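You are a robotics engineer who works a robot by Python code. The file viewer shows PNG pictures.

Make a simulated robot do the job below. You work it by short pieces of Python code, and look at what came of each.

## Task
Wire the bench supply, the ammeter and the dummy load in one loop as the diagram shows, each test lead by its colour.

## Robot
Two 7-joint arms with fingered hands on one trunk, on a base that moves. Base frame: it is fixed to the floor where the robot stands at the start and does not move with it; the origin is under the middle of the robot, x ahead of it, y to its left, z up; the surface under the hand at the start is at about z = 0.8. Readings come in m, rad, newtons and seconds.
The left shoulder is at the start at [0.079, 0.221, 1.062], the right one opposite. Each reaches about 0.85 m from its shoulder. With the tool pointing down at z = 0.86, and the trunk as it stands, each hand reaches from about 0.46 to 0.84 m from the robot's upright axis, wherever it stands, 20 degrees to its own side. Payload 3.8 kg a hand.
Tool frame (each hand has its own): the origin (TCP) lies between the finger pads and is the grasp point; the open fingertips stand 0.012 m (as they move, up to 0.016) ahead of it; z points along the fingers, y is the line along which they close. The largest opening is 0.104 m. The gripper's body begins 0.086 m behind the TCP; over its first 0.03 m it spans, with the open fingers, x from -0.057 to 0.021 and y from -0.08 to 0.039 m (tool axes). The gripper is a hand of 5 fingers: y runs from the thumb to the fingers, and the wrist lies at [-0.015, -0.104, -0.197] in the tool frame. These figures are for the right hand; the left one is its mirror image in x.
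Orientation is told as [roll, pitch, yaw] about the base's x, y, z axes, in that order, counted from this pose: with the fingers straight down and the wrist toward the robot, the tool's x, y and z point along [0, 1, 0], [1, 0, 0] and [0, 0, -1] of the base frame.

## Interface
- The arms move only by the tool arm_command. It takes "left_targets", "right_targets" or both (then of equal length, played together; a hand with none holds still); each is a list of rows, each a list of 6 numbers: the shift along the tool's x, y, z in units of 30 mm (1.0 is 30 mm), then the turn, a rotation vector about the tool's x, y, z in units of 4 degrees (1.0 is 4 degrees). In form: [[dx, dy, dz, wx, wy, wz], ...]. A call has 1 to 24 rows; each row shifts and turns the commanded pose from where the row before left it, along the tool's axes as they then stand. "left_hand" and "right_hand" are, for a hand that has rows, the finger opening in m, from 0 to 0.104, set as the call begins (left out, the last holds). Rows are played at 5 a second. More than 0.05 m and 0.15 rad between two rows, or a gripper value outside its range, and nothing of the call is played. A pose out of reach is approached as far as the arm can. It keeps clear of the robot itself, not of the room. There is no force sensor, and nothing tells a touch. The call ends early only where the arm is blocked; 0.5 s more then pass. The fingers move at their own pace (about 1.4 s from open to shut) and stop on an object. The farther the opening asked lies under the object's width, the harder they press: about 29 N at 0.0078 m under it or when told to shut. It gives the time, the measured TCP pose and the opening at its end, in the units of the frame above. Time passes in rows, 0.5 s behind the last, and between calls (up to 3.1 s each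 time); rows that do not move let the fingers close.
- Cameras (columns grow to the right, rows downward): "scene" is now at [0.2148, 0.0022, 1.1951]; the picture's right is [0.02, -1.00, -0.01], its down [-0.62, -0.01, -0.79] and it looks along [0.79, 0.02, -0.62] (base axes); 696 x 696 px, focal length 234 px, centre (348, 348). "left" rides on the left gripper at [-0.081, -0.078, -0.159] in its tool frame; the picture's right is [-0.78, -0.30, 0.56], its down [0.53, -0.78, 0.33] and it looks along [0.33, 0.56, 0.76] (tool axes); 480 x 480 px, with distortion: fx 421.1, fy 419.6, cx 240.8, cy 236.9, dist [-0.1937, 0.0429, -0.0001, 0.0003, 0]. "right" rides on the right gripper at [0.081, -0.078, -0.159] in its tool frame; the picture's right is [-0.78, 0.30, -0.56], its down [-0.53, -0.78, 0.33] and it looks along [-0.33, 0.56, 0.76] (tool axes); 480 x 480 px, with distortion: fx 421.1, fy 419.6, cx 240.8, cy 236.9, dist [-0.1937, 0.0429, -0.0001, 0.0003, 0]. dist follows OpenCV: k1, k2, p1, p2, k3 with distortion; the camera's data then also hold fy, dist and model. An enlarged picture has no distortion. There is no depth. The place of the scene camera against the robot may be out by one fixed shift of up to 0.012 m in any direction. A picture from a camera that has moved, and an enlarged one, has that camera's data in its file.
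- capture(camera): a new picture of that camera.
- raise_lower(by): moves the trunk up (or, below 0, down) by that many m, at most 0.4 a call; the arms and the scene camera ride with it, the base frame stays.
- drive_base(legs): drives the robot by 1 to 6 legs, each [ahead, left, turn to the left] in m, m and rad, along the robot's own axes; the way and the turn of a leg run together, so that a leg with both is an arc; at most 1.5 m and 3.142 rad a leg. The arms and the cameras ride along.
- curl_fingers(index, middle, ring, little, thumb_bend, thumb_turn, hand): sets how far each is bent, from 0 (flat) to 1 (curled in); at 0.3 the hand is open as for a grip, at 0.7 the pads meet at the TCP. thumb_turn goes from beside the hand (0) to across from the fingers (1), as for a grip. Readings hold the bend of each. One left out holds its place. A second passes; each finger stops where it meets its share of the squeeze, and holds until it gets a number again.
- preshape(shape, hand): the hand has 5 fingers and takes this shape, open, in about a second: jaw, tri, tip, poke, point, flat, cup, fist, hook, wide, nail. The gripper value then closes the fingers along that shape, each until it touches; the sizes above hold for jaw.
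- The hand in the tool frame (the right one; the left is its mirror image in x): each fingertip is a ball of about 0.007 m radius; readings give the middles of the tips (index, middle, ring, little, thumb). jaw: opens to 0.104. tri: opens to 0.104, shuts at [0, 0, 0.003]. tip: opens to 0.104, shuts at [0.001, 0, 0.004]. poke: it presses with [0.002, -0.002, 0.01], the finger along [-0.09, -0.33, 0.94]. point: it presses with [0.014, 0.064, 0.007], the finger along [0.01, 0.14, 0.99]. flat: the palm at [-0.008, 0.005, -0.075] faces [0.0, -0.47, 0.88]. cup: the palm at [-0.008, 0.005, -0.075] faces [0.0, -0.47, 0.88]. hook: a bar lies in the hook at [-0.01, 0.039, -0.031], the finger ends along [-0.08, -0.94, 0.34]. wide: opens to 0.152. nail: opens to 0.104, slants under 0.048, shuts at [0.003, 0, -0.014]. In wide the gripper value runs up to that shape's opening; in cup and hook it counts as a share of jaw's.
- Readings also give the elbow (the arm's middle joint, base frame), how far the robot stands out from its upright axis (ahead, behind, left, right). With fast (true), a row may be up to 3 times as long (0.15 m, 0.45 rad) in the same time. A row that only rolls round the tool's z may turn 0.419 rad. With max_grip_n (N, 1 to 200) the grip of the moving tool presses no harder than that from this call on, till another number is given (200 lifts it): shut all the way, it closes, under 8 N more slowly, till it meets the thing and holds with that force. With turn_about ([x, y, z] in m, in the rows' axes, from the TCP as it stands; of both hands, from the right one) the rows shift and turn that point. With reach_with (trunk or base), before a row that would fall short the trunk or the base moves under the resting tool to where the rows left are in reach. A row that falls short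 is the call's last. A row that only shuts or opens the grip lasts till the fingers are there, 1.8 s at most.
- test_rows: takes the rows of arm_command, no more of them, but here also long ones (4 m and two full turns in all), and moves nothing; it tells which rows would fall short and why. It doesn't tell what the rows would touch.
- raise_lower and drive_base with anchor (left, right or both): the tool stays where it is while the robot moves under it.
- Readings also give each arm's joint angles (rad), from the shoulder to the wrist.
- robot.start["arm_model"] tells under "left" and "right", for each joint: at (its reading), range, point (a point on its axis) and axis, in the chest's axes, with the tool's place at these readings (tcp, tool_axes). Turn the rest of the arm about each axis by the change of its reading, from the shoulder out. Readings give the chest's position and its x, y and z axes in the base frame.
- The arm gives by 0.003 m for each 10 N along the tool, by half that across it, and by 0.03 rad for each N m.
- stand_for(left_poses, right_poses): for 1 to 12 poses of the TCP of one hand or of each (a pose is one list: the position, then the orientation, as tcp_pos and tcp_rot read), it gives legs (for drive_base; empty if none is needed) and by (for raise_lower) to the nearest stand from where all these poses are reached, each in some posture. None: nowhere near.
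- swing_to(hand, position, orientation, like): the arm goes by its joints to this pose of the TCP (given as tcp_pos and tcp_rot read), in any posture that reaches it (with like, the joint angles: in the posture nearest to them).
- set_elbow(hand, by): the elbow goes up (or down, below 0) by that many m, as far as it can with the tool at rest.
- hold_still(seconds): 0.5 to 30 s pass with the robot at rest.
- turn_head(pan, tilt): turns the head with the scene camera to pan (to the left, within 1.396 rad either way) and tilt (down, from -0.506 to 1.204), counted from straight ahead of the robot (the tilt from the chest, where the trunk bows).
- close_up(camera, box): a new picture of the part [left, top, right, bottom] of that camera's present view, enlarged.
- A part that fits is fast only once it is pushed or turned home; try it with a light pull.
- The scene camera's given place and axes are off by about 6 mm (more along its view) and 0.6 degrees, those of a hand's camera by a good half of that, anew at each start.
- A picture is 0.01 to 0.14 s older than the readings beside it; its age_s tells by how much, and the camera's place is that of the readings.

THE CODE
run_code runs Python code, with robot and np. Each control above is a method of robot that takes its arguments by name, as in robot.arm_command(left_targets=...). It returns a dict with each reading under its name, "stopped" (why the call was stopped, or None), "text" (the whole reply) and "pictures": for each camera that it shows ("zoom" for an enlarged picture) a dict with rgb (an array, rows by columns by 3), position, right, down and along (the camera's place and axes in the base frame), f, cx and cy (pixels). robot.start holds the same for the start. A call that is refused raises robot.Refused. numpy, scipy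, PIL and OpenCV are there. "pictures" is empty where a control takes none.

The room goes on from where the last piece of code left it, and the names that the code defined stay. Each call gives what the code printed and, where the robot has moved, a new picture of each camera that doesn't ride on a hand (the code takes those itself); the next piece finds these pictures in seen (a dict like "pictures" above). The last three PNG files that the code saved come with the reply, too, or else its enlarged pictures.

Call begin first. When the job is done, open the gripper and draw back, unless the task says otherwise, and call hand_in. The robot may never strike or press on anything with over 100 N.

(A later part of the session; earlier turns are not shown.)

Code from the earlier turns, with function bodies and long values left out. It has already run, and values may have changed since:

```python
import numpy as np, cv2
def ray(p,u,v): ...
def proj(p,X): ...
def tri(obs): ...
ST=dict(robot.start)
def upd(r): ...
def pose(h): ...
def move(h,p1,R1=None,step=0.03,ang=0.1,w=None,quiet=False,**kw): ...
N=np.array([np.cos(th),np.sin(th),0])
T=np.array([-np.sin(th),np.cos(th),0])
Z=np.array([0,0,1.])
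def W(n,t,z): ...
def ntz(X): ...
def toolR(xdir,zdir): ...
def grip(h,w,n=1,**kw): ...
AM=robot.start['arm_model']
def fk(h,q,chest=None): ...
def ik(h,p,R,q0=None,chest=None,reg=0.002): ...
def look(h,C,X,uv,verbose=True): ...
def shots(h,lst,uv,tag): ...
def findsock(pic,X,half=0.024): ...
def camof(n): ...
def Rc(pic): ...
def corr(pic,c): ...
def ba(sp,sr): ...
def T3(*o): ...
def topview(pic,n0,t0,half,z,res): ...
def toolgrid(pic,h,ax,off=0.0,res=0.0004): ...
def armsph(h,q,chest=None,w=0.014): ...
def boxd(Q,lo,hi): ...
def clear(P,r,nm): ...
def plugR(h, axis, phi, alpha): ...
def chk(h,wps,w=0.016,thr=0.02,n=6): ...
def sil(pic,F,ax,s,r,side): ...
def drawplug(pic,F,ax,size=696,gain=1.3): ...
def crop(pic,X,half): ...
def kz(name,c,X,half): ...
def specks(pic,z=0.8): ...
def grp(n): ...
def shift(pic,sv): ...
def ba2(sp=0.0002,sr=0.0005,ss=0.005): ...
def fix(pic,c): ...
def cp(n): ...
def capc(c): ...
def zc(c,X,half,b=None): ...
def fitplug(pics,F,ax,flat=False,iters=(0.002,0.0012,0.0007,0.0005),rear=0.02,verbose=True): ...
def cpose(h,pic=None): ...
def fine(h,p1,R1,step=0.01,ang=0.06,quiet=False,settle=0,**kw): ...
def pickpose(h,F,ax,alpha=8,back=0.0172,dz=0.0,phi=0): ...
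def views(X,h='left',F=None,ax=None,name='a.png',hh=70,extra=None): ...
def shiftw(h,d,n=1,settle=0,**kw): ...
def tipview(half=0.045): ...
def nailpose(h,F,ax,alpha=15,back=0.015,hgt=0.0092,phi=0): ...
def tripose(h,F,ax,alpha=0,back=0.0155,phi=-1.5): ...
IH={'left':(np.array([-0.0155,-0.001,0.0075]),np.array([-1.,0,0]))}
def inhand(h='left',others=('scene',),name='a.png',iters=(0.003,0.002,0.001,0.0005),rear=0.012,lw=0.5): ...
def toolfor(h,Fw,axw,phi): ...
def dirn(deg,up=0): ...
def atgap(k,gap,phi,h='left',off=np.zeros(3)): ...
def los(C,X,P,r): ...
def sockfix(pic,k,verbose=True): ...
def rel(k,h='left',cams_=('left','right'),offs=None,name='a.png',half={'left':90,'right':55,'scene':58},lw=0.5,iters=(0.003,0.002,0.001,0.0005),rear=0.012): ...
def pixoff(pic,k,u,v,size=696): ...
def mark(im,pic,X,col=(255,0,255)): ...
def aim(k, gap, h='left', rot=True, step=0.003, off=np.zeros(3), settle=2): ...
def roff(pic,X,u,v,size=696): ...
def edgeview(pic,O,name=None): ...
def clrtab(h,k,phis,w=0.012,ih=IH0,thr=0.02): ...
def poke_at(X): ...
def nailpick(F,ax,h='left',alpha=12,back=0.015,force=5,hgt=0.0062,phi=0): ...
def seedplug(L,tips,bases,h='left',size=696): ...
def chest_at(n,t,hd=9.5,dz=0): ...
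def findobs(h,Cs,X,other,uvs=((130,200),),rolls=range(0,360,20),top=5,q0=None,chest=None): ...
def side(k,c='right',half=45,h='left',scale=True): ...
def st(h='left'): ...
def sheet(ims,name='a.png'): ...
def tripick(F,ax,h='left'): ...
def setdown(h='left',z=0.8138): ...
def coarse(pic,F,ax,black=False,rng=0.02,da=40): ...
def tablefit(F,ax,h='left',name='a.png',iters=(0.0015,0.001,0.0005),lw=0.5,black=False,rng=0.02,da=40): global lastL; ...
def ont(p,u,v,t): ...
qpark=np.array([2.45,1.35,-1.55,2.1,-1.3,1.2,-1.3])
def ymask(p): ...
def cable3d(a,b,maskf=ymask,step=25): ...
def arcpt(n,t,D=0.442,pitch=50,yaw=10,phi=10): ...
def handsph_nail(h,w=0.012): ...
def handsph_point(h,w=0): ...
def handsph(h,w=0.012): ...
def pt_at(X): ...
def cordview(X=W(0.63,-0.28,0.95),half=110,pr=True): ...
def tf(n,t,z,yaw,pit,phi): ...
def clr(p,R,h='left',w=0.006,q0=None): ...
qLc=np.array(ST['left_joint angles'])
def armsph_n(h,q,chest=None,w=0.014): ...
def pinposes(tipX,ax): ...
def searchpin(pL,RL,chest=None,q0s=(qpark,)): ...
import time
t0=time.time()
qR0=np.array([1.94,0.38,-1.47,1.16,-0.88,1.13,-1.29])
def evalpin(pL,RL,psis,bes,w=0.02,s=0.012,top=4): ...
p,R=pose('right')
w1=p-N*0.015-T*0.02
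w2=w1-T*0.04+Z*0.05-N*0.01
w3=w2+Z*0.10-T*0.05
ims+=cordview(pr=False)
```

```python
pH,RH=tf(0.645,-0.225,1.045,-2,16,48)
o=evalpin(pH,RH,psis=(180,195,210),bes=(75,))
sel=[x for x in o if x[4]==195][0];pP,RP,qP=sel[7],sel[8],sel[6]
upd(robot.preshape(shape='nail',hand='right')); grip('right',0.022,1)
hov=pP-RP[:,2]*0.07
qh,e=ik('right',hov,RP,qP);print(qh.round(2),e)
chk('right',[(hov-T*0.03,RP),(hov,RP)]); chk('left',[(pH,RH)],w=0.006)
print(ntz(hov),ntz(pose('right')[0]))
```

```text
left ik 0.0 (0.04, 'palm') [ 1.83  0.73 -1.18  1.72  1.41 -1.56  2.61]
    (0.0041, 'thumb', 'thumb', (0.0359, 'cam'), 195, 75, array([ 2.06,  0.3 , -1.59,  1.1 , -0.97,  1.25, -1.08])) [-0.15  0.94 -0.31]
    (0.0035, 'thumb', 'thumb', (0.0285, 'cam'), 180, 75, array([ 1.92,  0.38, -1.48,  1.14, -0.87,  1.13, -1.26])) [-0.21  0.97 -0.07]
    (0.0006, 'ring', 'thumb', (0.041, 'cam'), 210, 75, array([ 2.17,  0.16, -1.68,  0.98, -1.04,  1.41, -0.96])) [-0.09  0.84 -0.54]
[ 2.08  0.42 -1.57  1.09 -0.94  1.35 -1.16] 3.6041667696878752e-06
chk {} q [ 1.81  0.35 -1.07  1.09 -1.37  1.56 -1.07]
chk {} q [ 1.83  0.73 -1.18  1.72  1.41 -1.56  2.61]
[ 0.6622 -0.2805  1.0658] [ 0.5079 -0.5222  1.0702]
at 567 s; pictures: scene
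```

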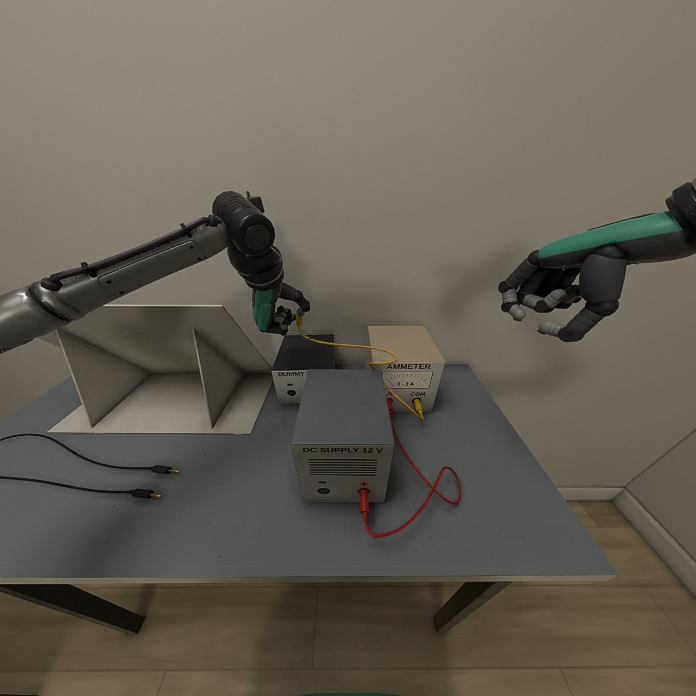

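```python
h1=hov-T*0.07+Z*0.04-N*0.01
chk('right',[(h1,RP)])
move('right',h1,RP,step=0.03,ang=0.13)
print(ST['right_joint angles'])
move('left',pH,RH,step=0.012,ang=0.05); st()
F,ax,L=inhand('left',iters=(0.002,0.001,0.0005,0.0005),rear=0.024)
sheet(cordview(X=W(0.63,-0.28,1.0),pr=False),'b.png')
```

```text
chk {} q [ 1.86  0.49 -1.03  1.12 -1.3   1.67 -1.11]
right at [ 0.7032 -0.237   1.1057] err [ 0.0021  0.001  -0.0001] rot err deg [-0.16 -0.26 -0.16] w 0.0221
[1.855, 0.482, -1.016, 1.122, -1.314, 1.676, -1.108]
left at [ 0.6711 -0.1222  1.0332] err [-0.0007 -0.0001  0.    ] rot err deg [-0.28  0.36 -0.25] w 0.0052
0.0052 [-0.0044, 0.008, -0.0123] [-0.003, -0.0121, -0.0154] [ 0.6408 -0.2328  1.0334]
fit F [ 0.6442 -0.2266  1.0446] tip [ 0.6616 -0.2264  1.049 ] ax [0.9695 0.0081 0.2449] n 88 med res mm 0.02694995474442674 dr [-0.0001 -0.0002]
in hand F [-0.0081 -0.0032 -0.01  ] ax [-0.9836  0.0507  0.1733] tip [-0.0258 -0.0023 -0.0069]
at 573 s; pictures: scene, a.png, b.png
```

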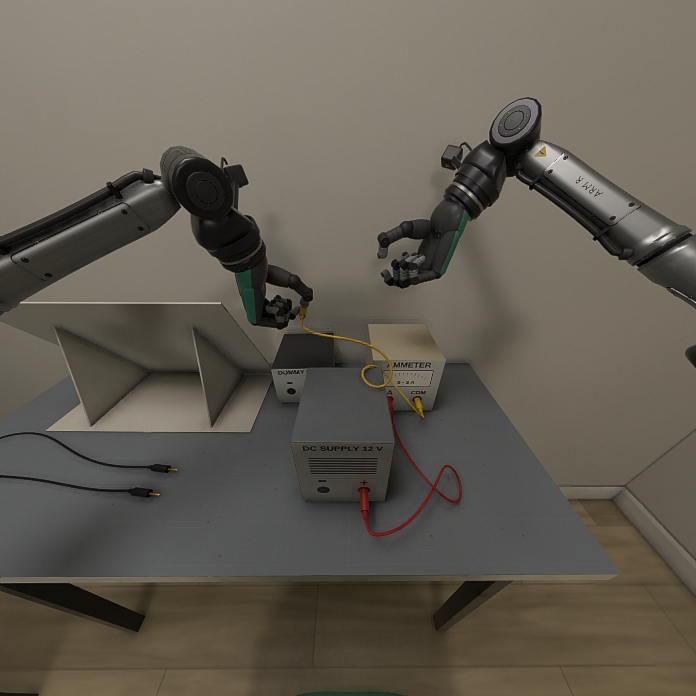

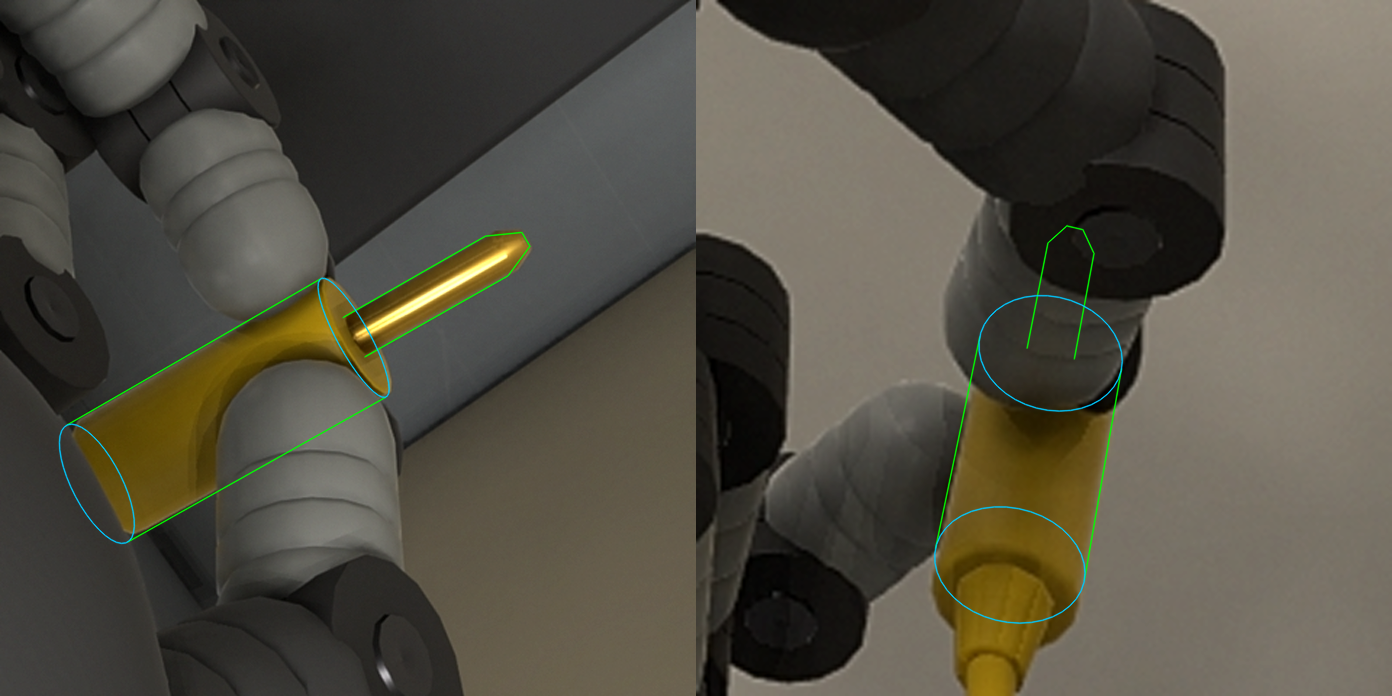

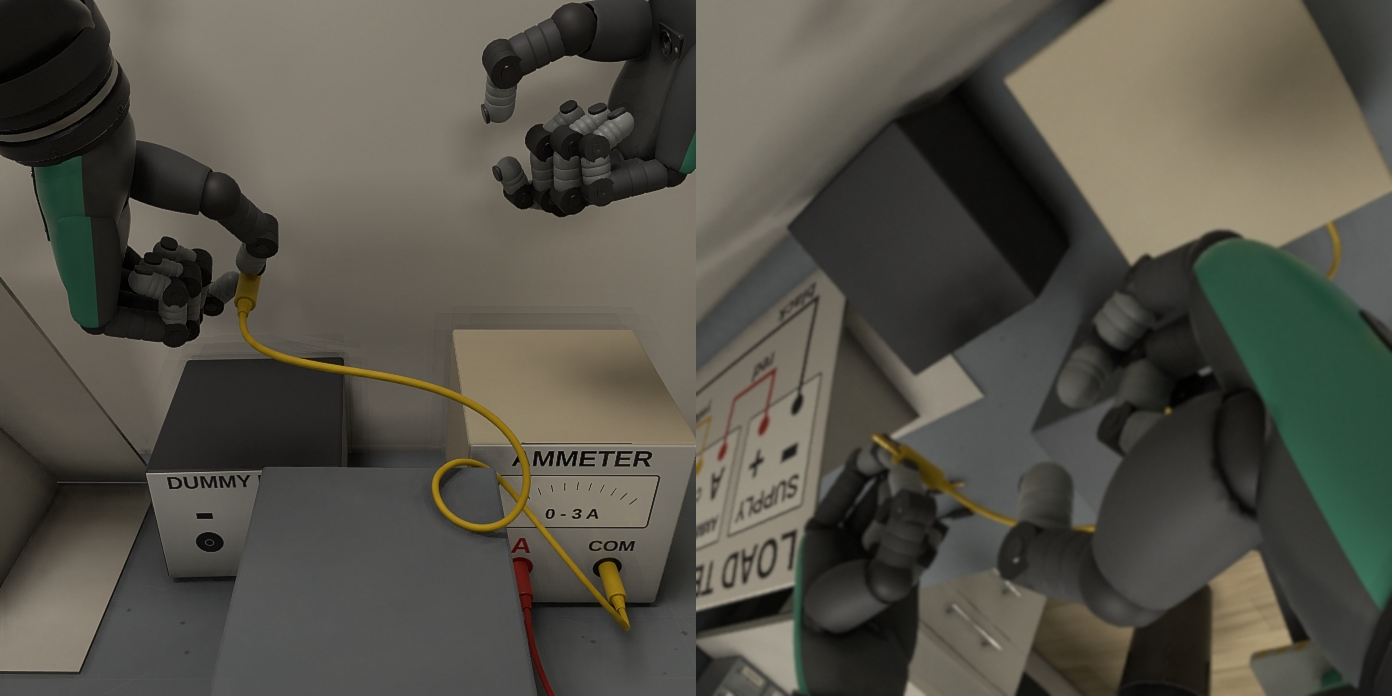

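```python
pL,RL=cpose('left');F=pL+RL@IH['left'][0];ax=RL@IH['left'][1]
print(ST['right_fingertips'])
for psi,be,p,R in pinposes(F+ax*0.012,ax):
    if psi==195 and be==75:pP,RP=p,R
move('right',pP-RP[:,2]*0.06+ax*0.01,RP,step=0.02)
fine('right',pP-RP[:,2]*0.025+ax*0.004,RP,step=0.01,settle=1)
def pinview(name='a.png',half=100):
    pL,RL=cpose('left');pR,RR=cpose('right');F=pL+RL@IH['left'][0];ax=RL@IH['left'][1]
    X=F+ax*0.012;ims=[];L=[]
    for c in('left','right','scene'):
        q=zc(c,X,half if c!='scene' else 58)
        if c=='scene':q=crop(q,X,170)
        L.append(q);im=drawplug(q,F,ax);k=696/q['rgb'].shape[0]
        for i in(0,4):
            Pp=pR+RR@np.array(ST['right_fingertips'][i]);u=proj(q,Pp)*k;rr=q['f']*k*0.007/np.linalg.norm(Pp-q['position'])
            cv2.circle(im,(int(u[0]),int(u[1])),int(rr),(255,0,255),1,cv2.LINE_AA);cv2.circle(im,(int(u[0]),int(u[1])),2,(255,0,255),-1)
        ims.append(im)
    print('pin point in right tool',RR.T@(X-pR),'axis',RR.T@ax,'tips',ST['right_fingertips'][0],ST['right_fingertips'][4])
    sheet(ims,name);return L
L=pinview()
```

```text
[[0.0036, 0.0179, -0.0141], [-0.0089, -0.0036, -0.047], [-0.0247, -0.0065, -0.0554], [-0.0372, -0.0082, -0.0612], [0.0024, -0.0186, -0.0148]]
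right at [ 0.7059 -0.1551  1.0651] err [-0.0019  0.0021  0.001 ] rot err deg [ 0.11  0.16 -0.09] w 0.0221
right ntz [ 0.6576 -0.2415  1.0525] err mm [-1.79 -2.23  0.56] rot [0.27 0.18 0.02] w 0.0221
pin point in right tool [0.0032 0.0006 0.0164] axis [ 0.9662 -0.0013 -0.2576] tips [0.0036, 0.0179, -0.0141] [0.0024, -0.0186, -0.0148]
at 576 s; pictures: scene, a.png
```

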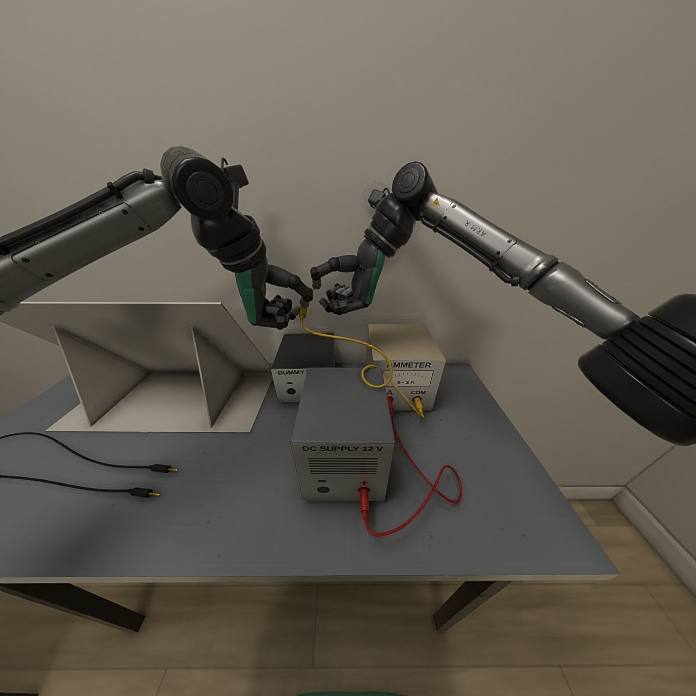

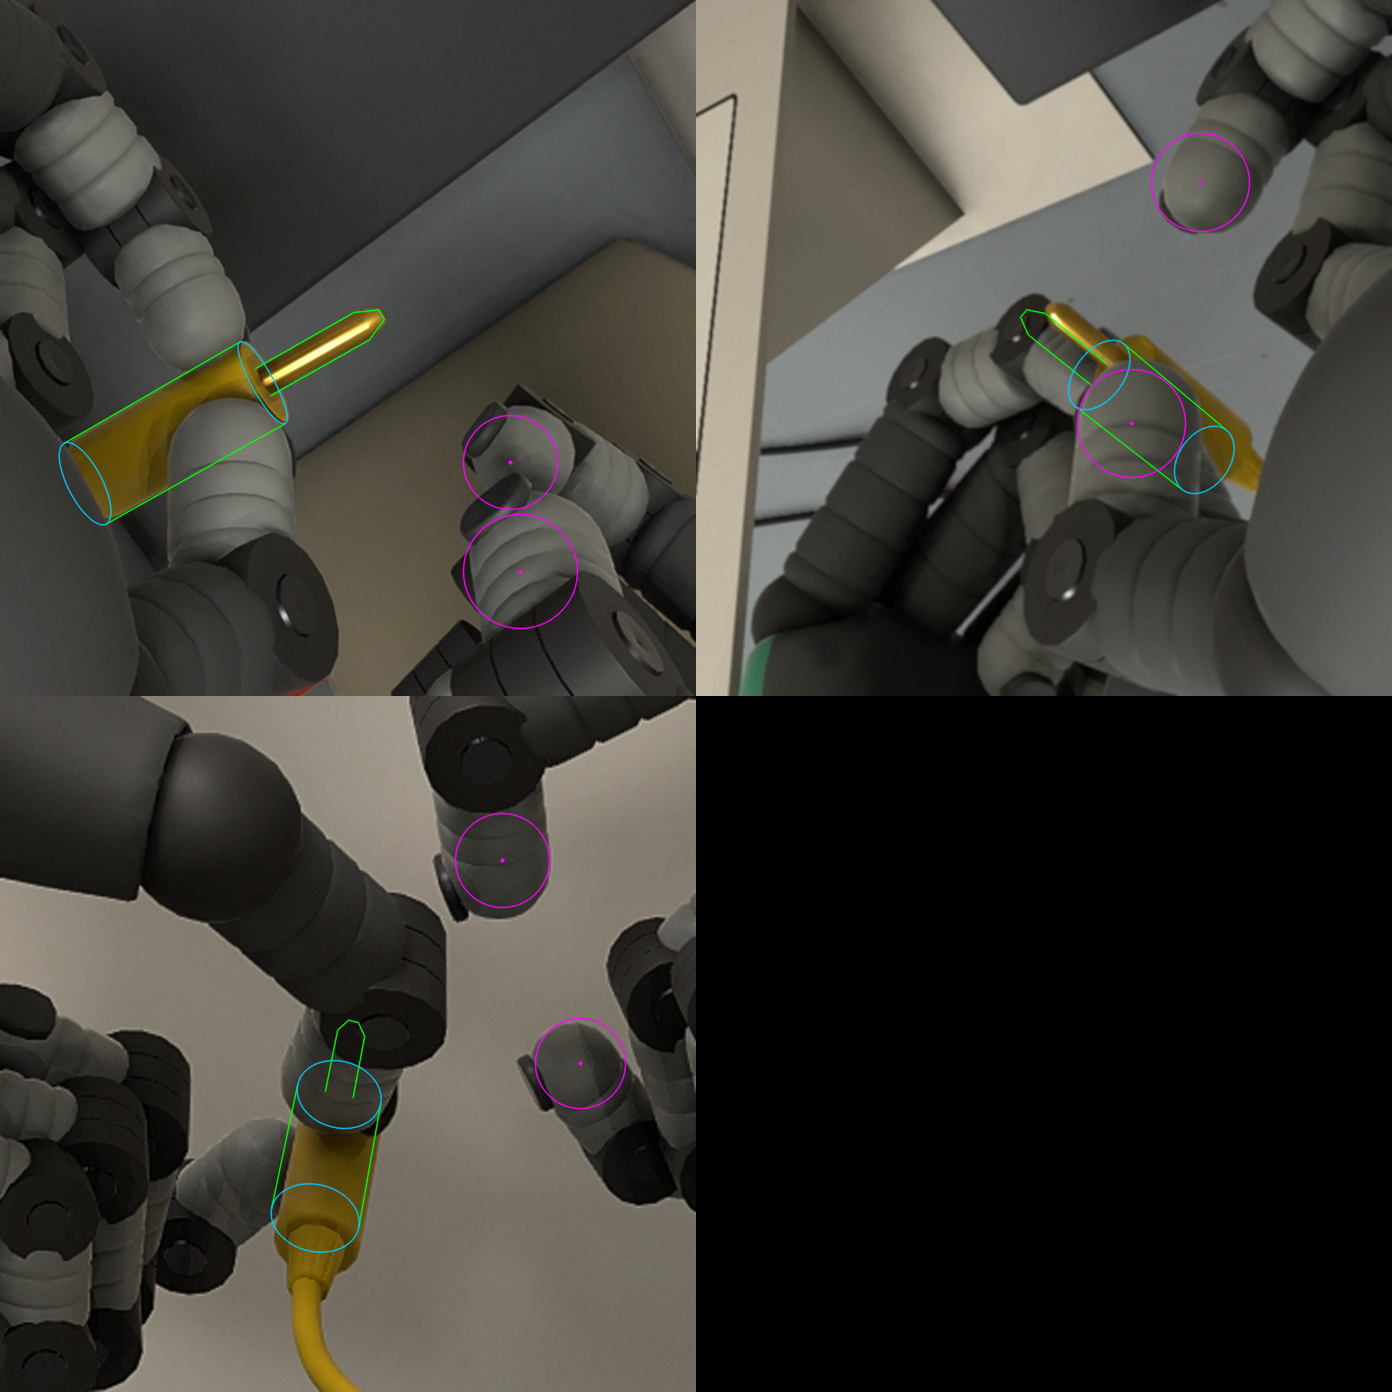

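```python
def pinrel(L,idxL,tipL,tipR,baseL=None,baseR=None):
    pR,RR=cpose('right');a,b=dict(L[0]),L[1];k=a['rgb'].shape[0]/696
    I=pR+RR@np.array(ST['right_fingertips'][0]);o,d=ray(a,idxL[0]*k,idxL[1]*k);v=I-o;sh=v-d*(v@d)
    a['position']=a['position']+sh
    X,e=tri([(a,tipL[0]*k,tipL[1]*k),(b,tipR[0]*k,tipR[1]*k)]);print('shift',ntz(sh),'tip in right',RR.T@(X-pR),e)
    if baseL is not None:
        B,e=tri([(a,baseL[0]*k,baseL[1]*k),(b,baseR[0]*k,baseR[1]*k)]);print('base',RR.T@(B-pR),e,'ax',RR.T@(X-B)/np.linalg.norm(X-B))
    return RR.T@(X-pR),sh
tipR_,shL=pinrel(L,(524,455),(383,315),(355,303),(338,341),(391,340))
pL,RL=cpose('left');pR,RR=cpose('right');print('model tip',RR.T@(pL+RL@(IH['left'][0]+0.018*IH['left'][1])-pR))
```

```text
shift [-0.0022  0.0001 -0.0003] tip in right [0.006  0.0043 0.0148] [0.0004, 0.0004]
base [-0.0014  0.003   0.0163] [0.0014, 0.0014] ax [ 0.9658  0.1686 -0.1971]
model tip [0.009  0.0006 0.0148]
at 576 s; pictures: none, as the robot has not moved
```

```python
pR,RR=cpose('right')
shiftw('right',RR@np.array([0.001,0.0046,0.015]),n=2)
shiftw('right',RR@np.array([-0.002,0,0.0135]),n=3,settle=1)
L=pinview(half=80); st()
```

```text
pin point in right tool [ 0.0023 -0.006  -0.0132] axis [ 0.9669 -0.0029 -0.2553] tips [0.0036, 0.0179, -0.0141] [0.0024, -0.0186, -0.0148]
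0.0051 [-0.0044, 0.008, -0.0123] [-0.003, -0.0121, -0.0154] [ 0.6426 -0.2318  1.0335]
at 578 s; pictures: scene, a.png
```

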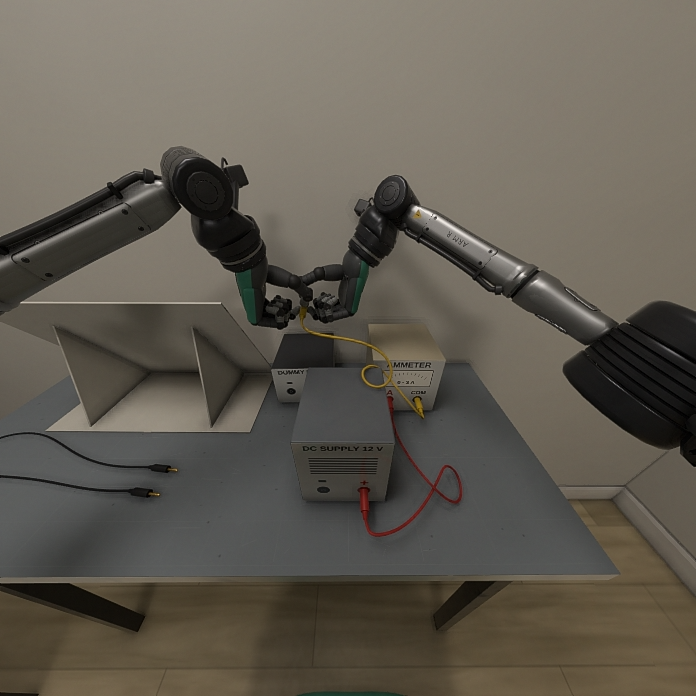

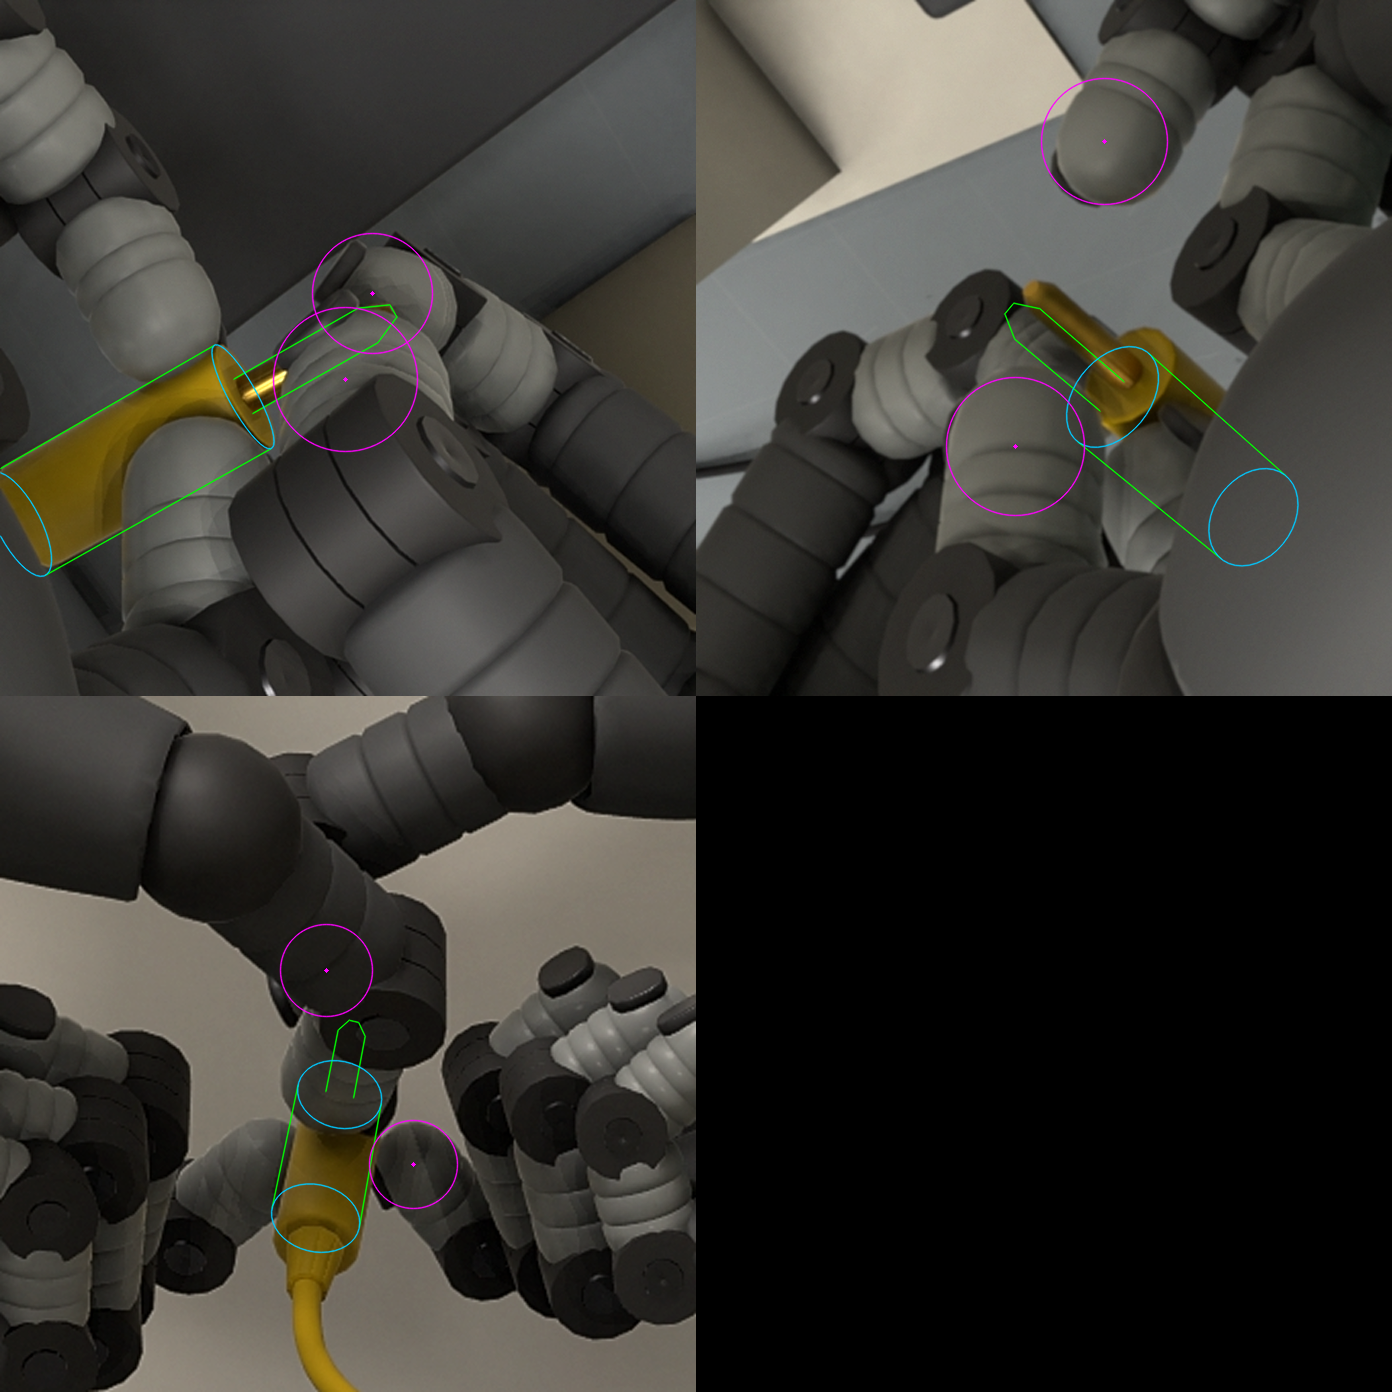

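```python
tipR_,shL=pinrel(L,(396,305),(395,311),(331,286))
axr=np.array([0.966,0.03,-0.255]);P=tipR_-axr*0.006;d=P-np.array([0.003,-0.0003,-0.0138]);print(P,d)
pR,RR=cpose('right')
shiftw('right',RR@d,n=1)
grip('right',0.010,2,max_grip_n=20)
L=pinview(half=60); st()
```

```text
shift [-0.0014  0.0024 -0.0011] tip in right [ 0.0062 -0.0016 -0.0125] [0.0003, 0.0003]
[ 0.0004 -0.0018 -0.011 ] [-0.0026 -0.0015  0.0028]
pin point in right tool [ 0.0047 -0.0035 -0.0153] axis [ 0.9665 -0.0018 -0.2566] tips [0.0035, 0.0128, -0.0133] [0.0032, -0.0116, -0.0154]
0.0051 [-0.0044, 0.008, -0.0123] [-0.003, -0.0121, -0.0154] [ 0.6426 -0.2318  1.0335]
at 580 s; pictures: scene, a.png
```

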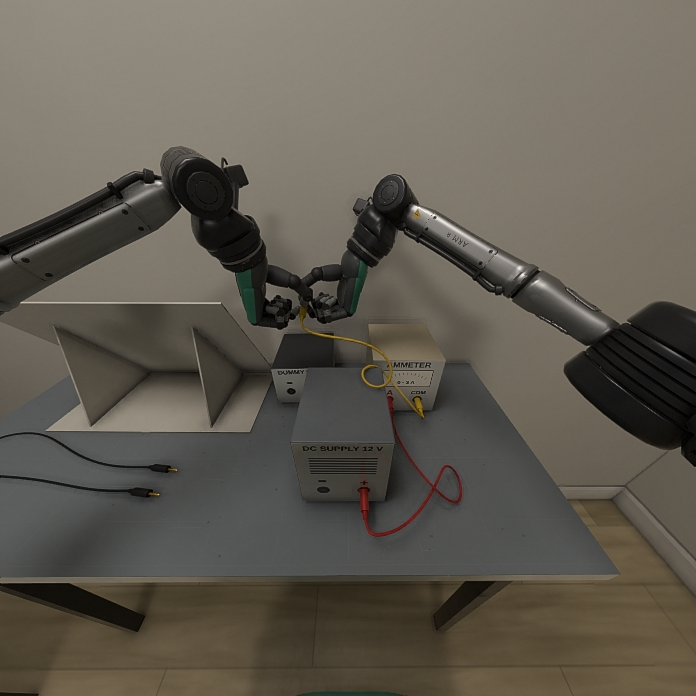

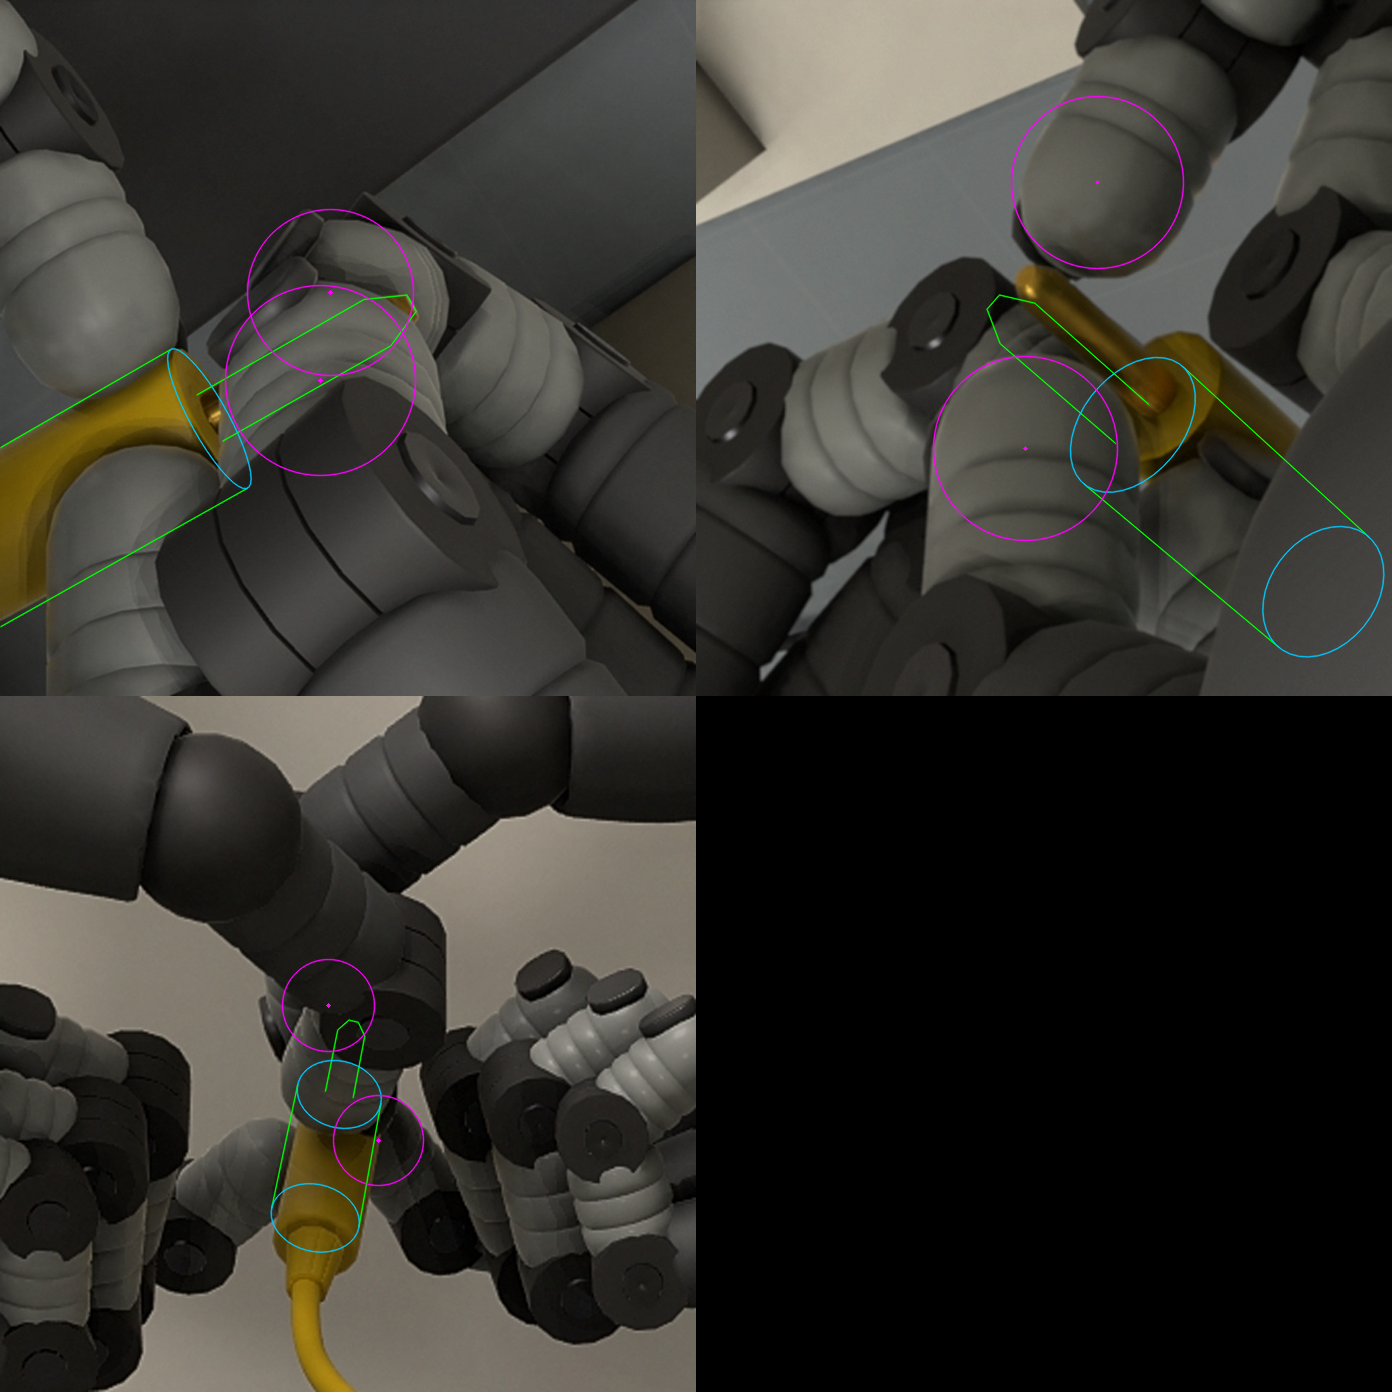

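```python
grip('right',0.0,3,max_grip_n=20)
L=pinview(half=70); st(); st('right')
```

```text
pin point in right tool [ 0.0044 -0.0036 -0.0157] axis [ 0.9664 -0.0018 -0.2571] tips [0.004, 0.0043, -0.016] [0.002, -0.005, -0.0166]
0.0054 [-0.0038, 0.009, -0.0129] [-0.0023, -0.0118, -0.0161] [ 0.6424 -0.232   1.0336]
0.0001 [0.004, 0.0043, -0.016] [0.002, -0.005, -0.0166] [ 0.651  -0.2132  1.0388]
at 581 s; pictures: scene, a.png
```

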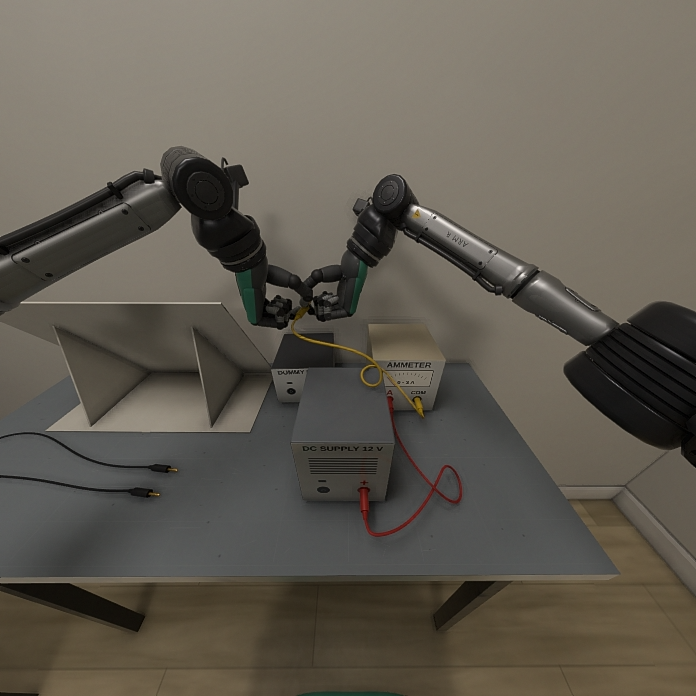

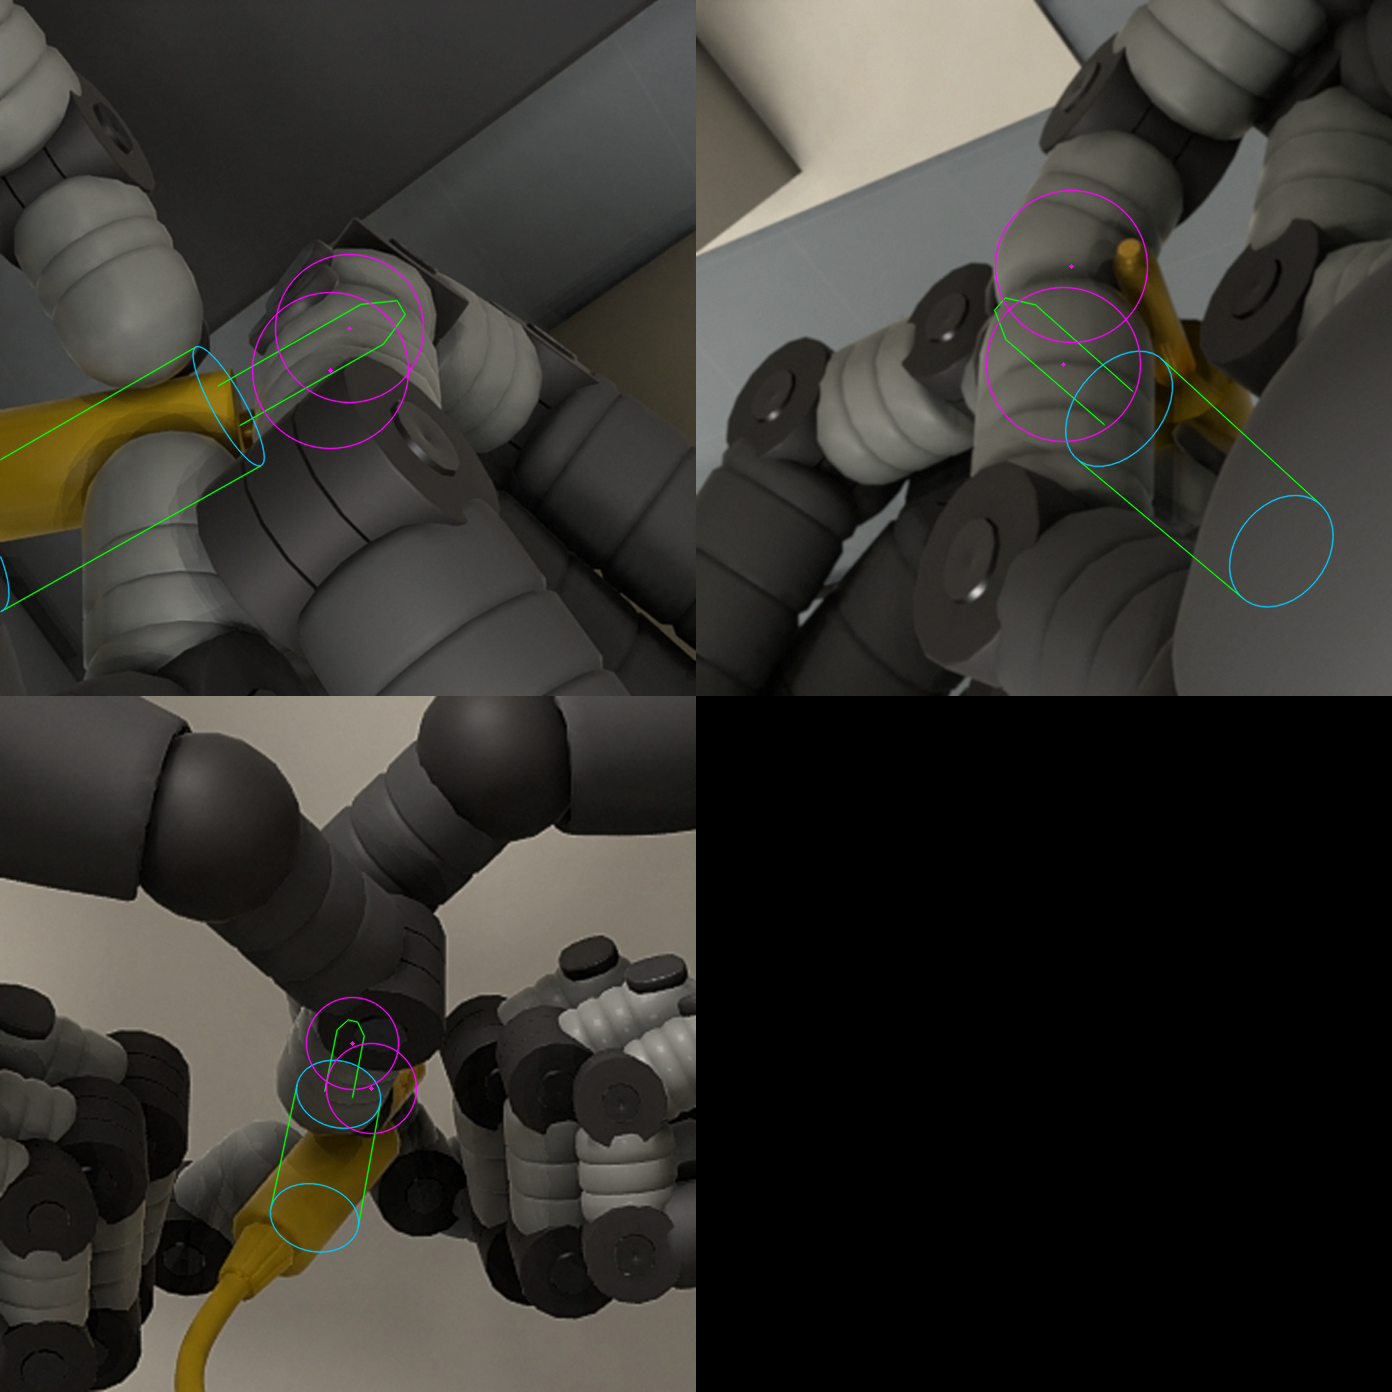

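```python
grip('right',0.022,3)
L=pinview(half=80); st(); st('right')
```

```text
pin point in right tool [ 0.0047 -0.0035 -0.0152] axis [ 0.9666 -0.0018 -0.2563] tips [0.0028, 0.0181, -0.0137] [0.0033, -0.0188, -0.0151]
0.0061 [-0.0038, 0.009, -0.0129] [-0.0019, -0.0121, -0.0158] [ 0.6426 -0.2318  1.0335]
0.0219 [0.0028, 0.0181, -0.0137] [0.0033, -0.0188, -0.0151] [ 0.651  -0.2134  1.0389]
at 582 s; pictures: scene, a.png
```

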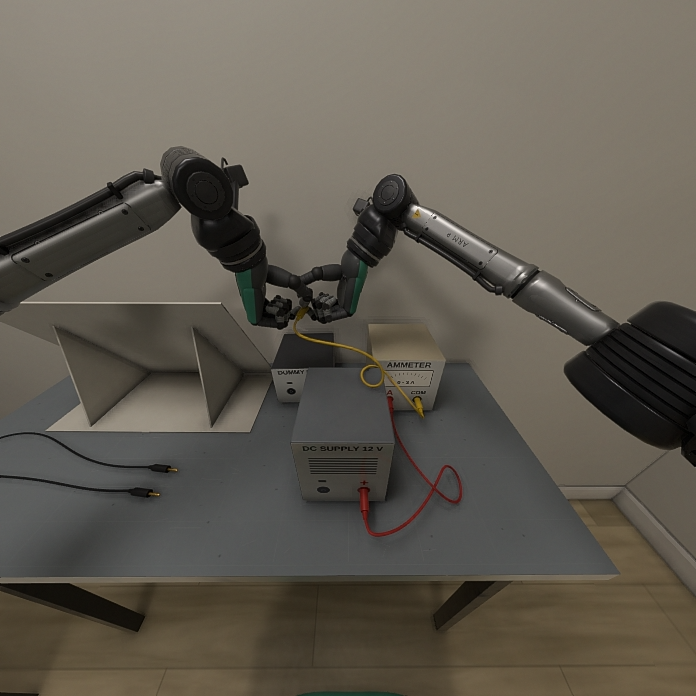

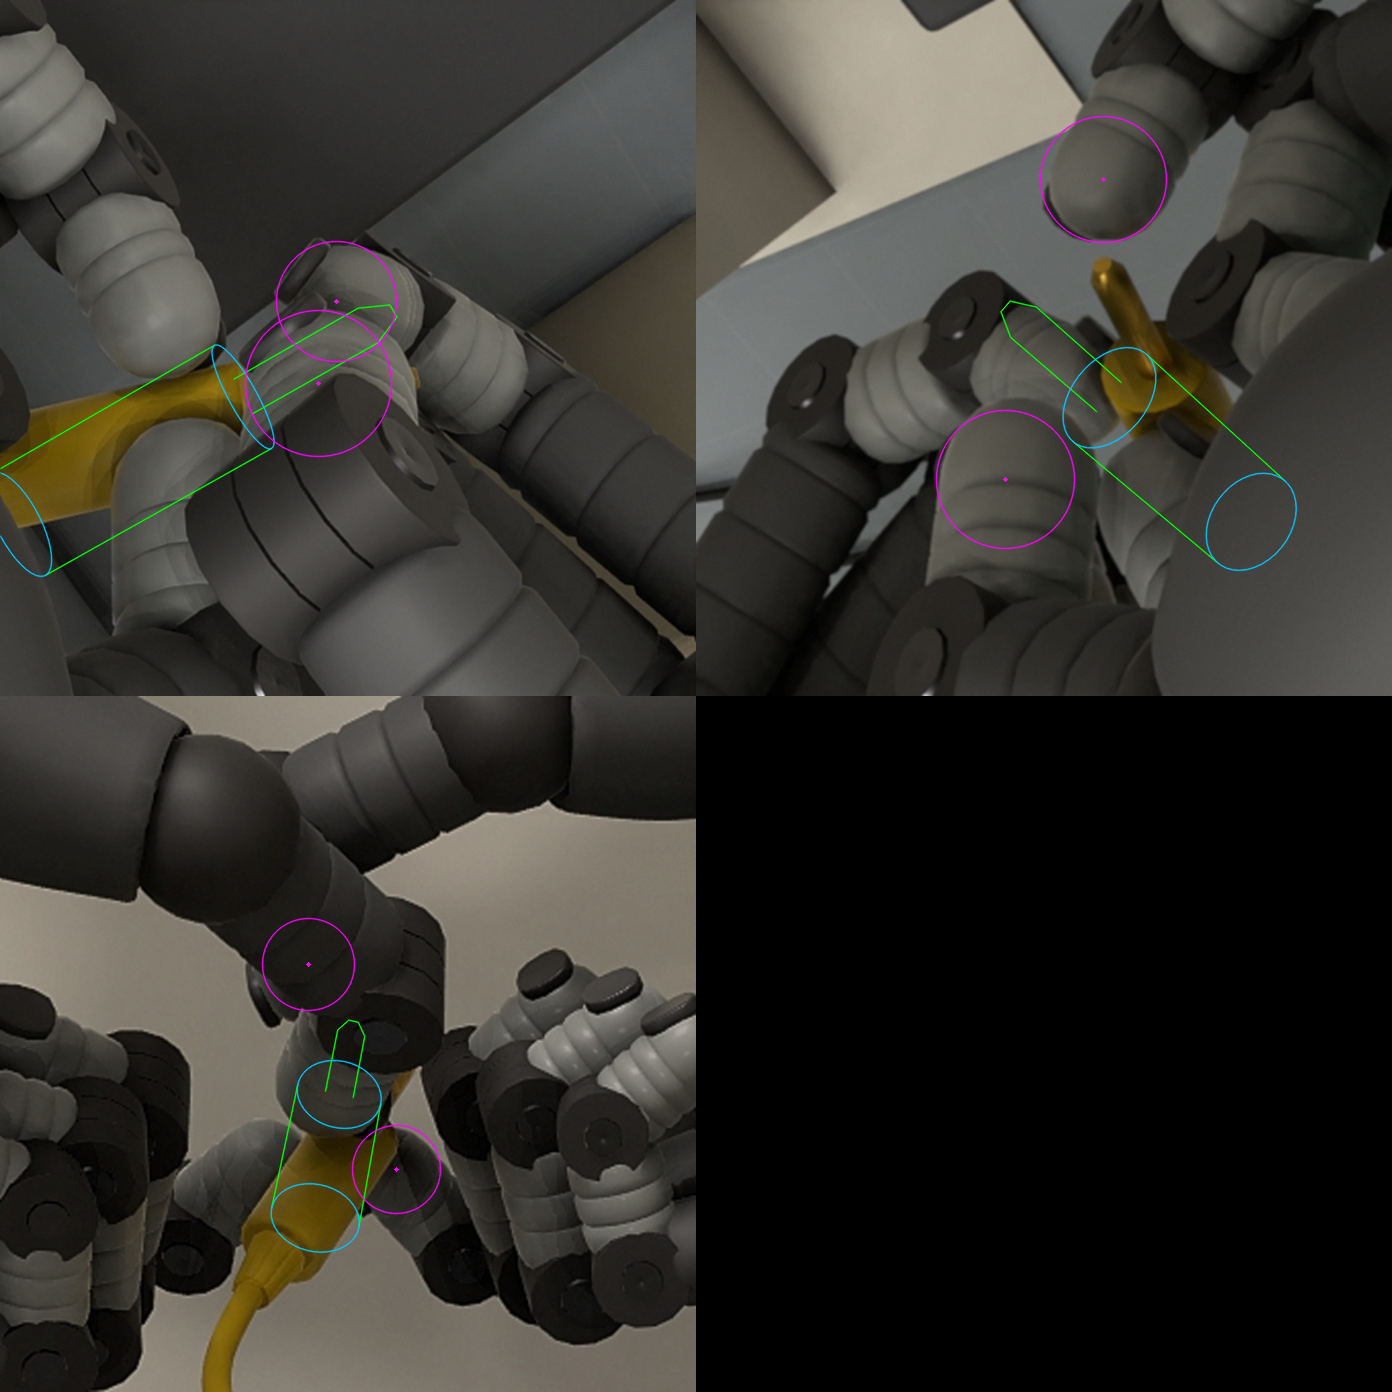

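```python
pR,RR=cpose('right')
shiftw('right',RR@np.array([0.002,0.001,-0.012]),n=2)
shiftw('right',RR@np.array([0.002,0.0,-0.022]),n=2,settle=1)
L=pinview(half=100); st()
```

```text
pin point in right tool [ 0.0001 -0.0044  0.0196] axis [ 0.9669 -0.0006 -0.2553] tips [0.0028, 0.0181, -0.0137] [0.0033, -0.0188, -0.0151]
0.0061 [-0.0038, 0.009, -0.0129] [-0.0019, -0.0121, -0.0158] [ 0.6426 -0.2316  1.0334]
at 584 s; pictures: scene, a.png
```

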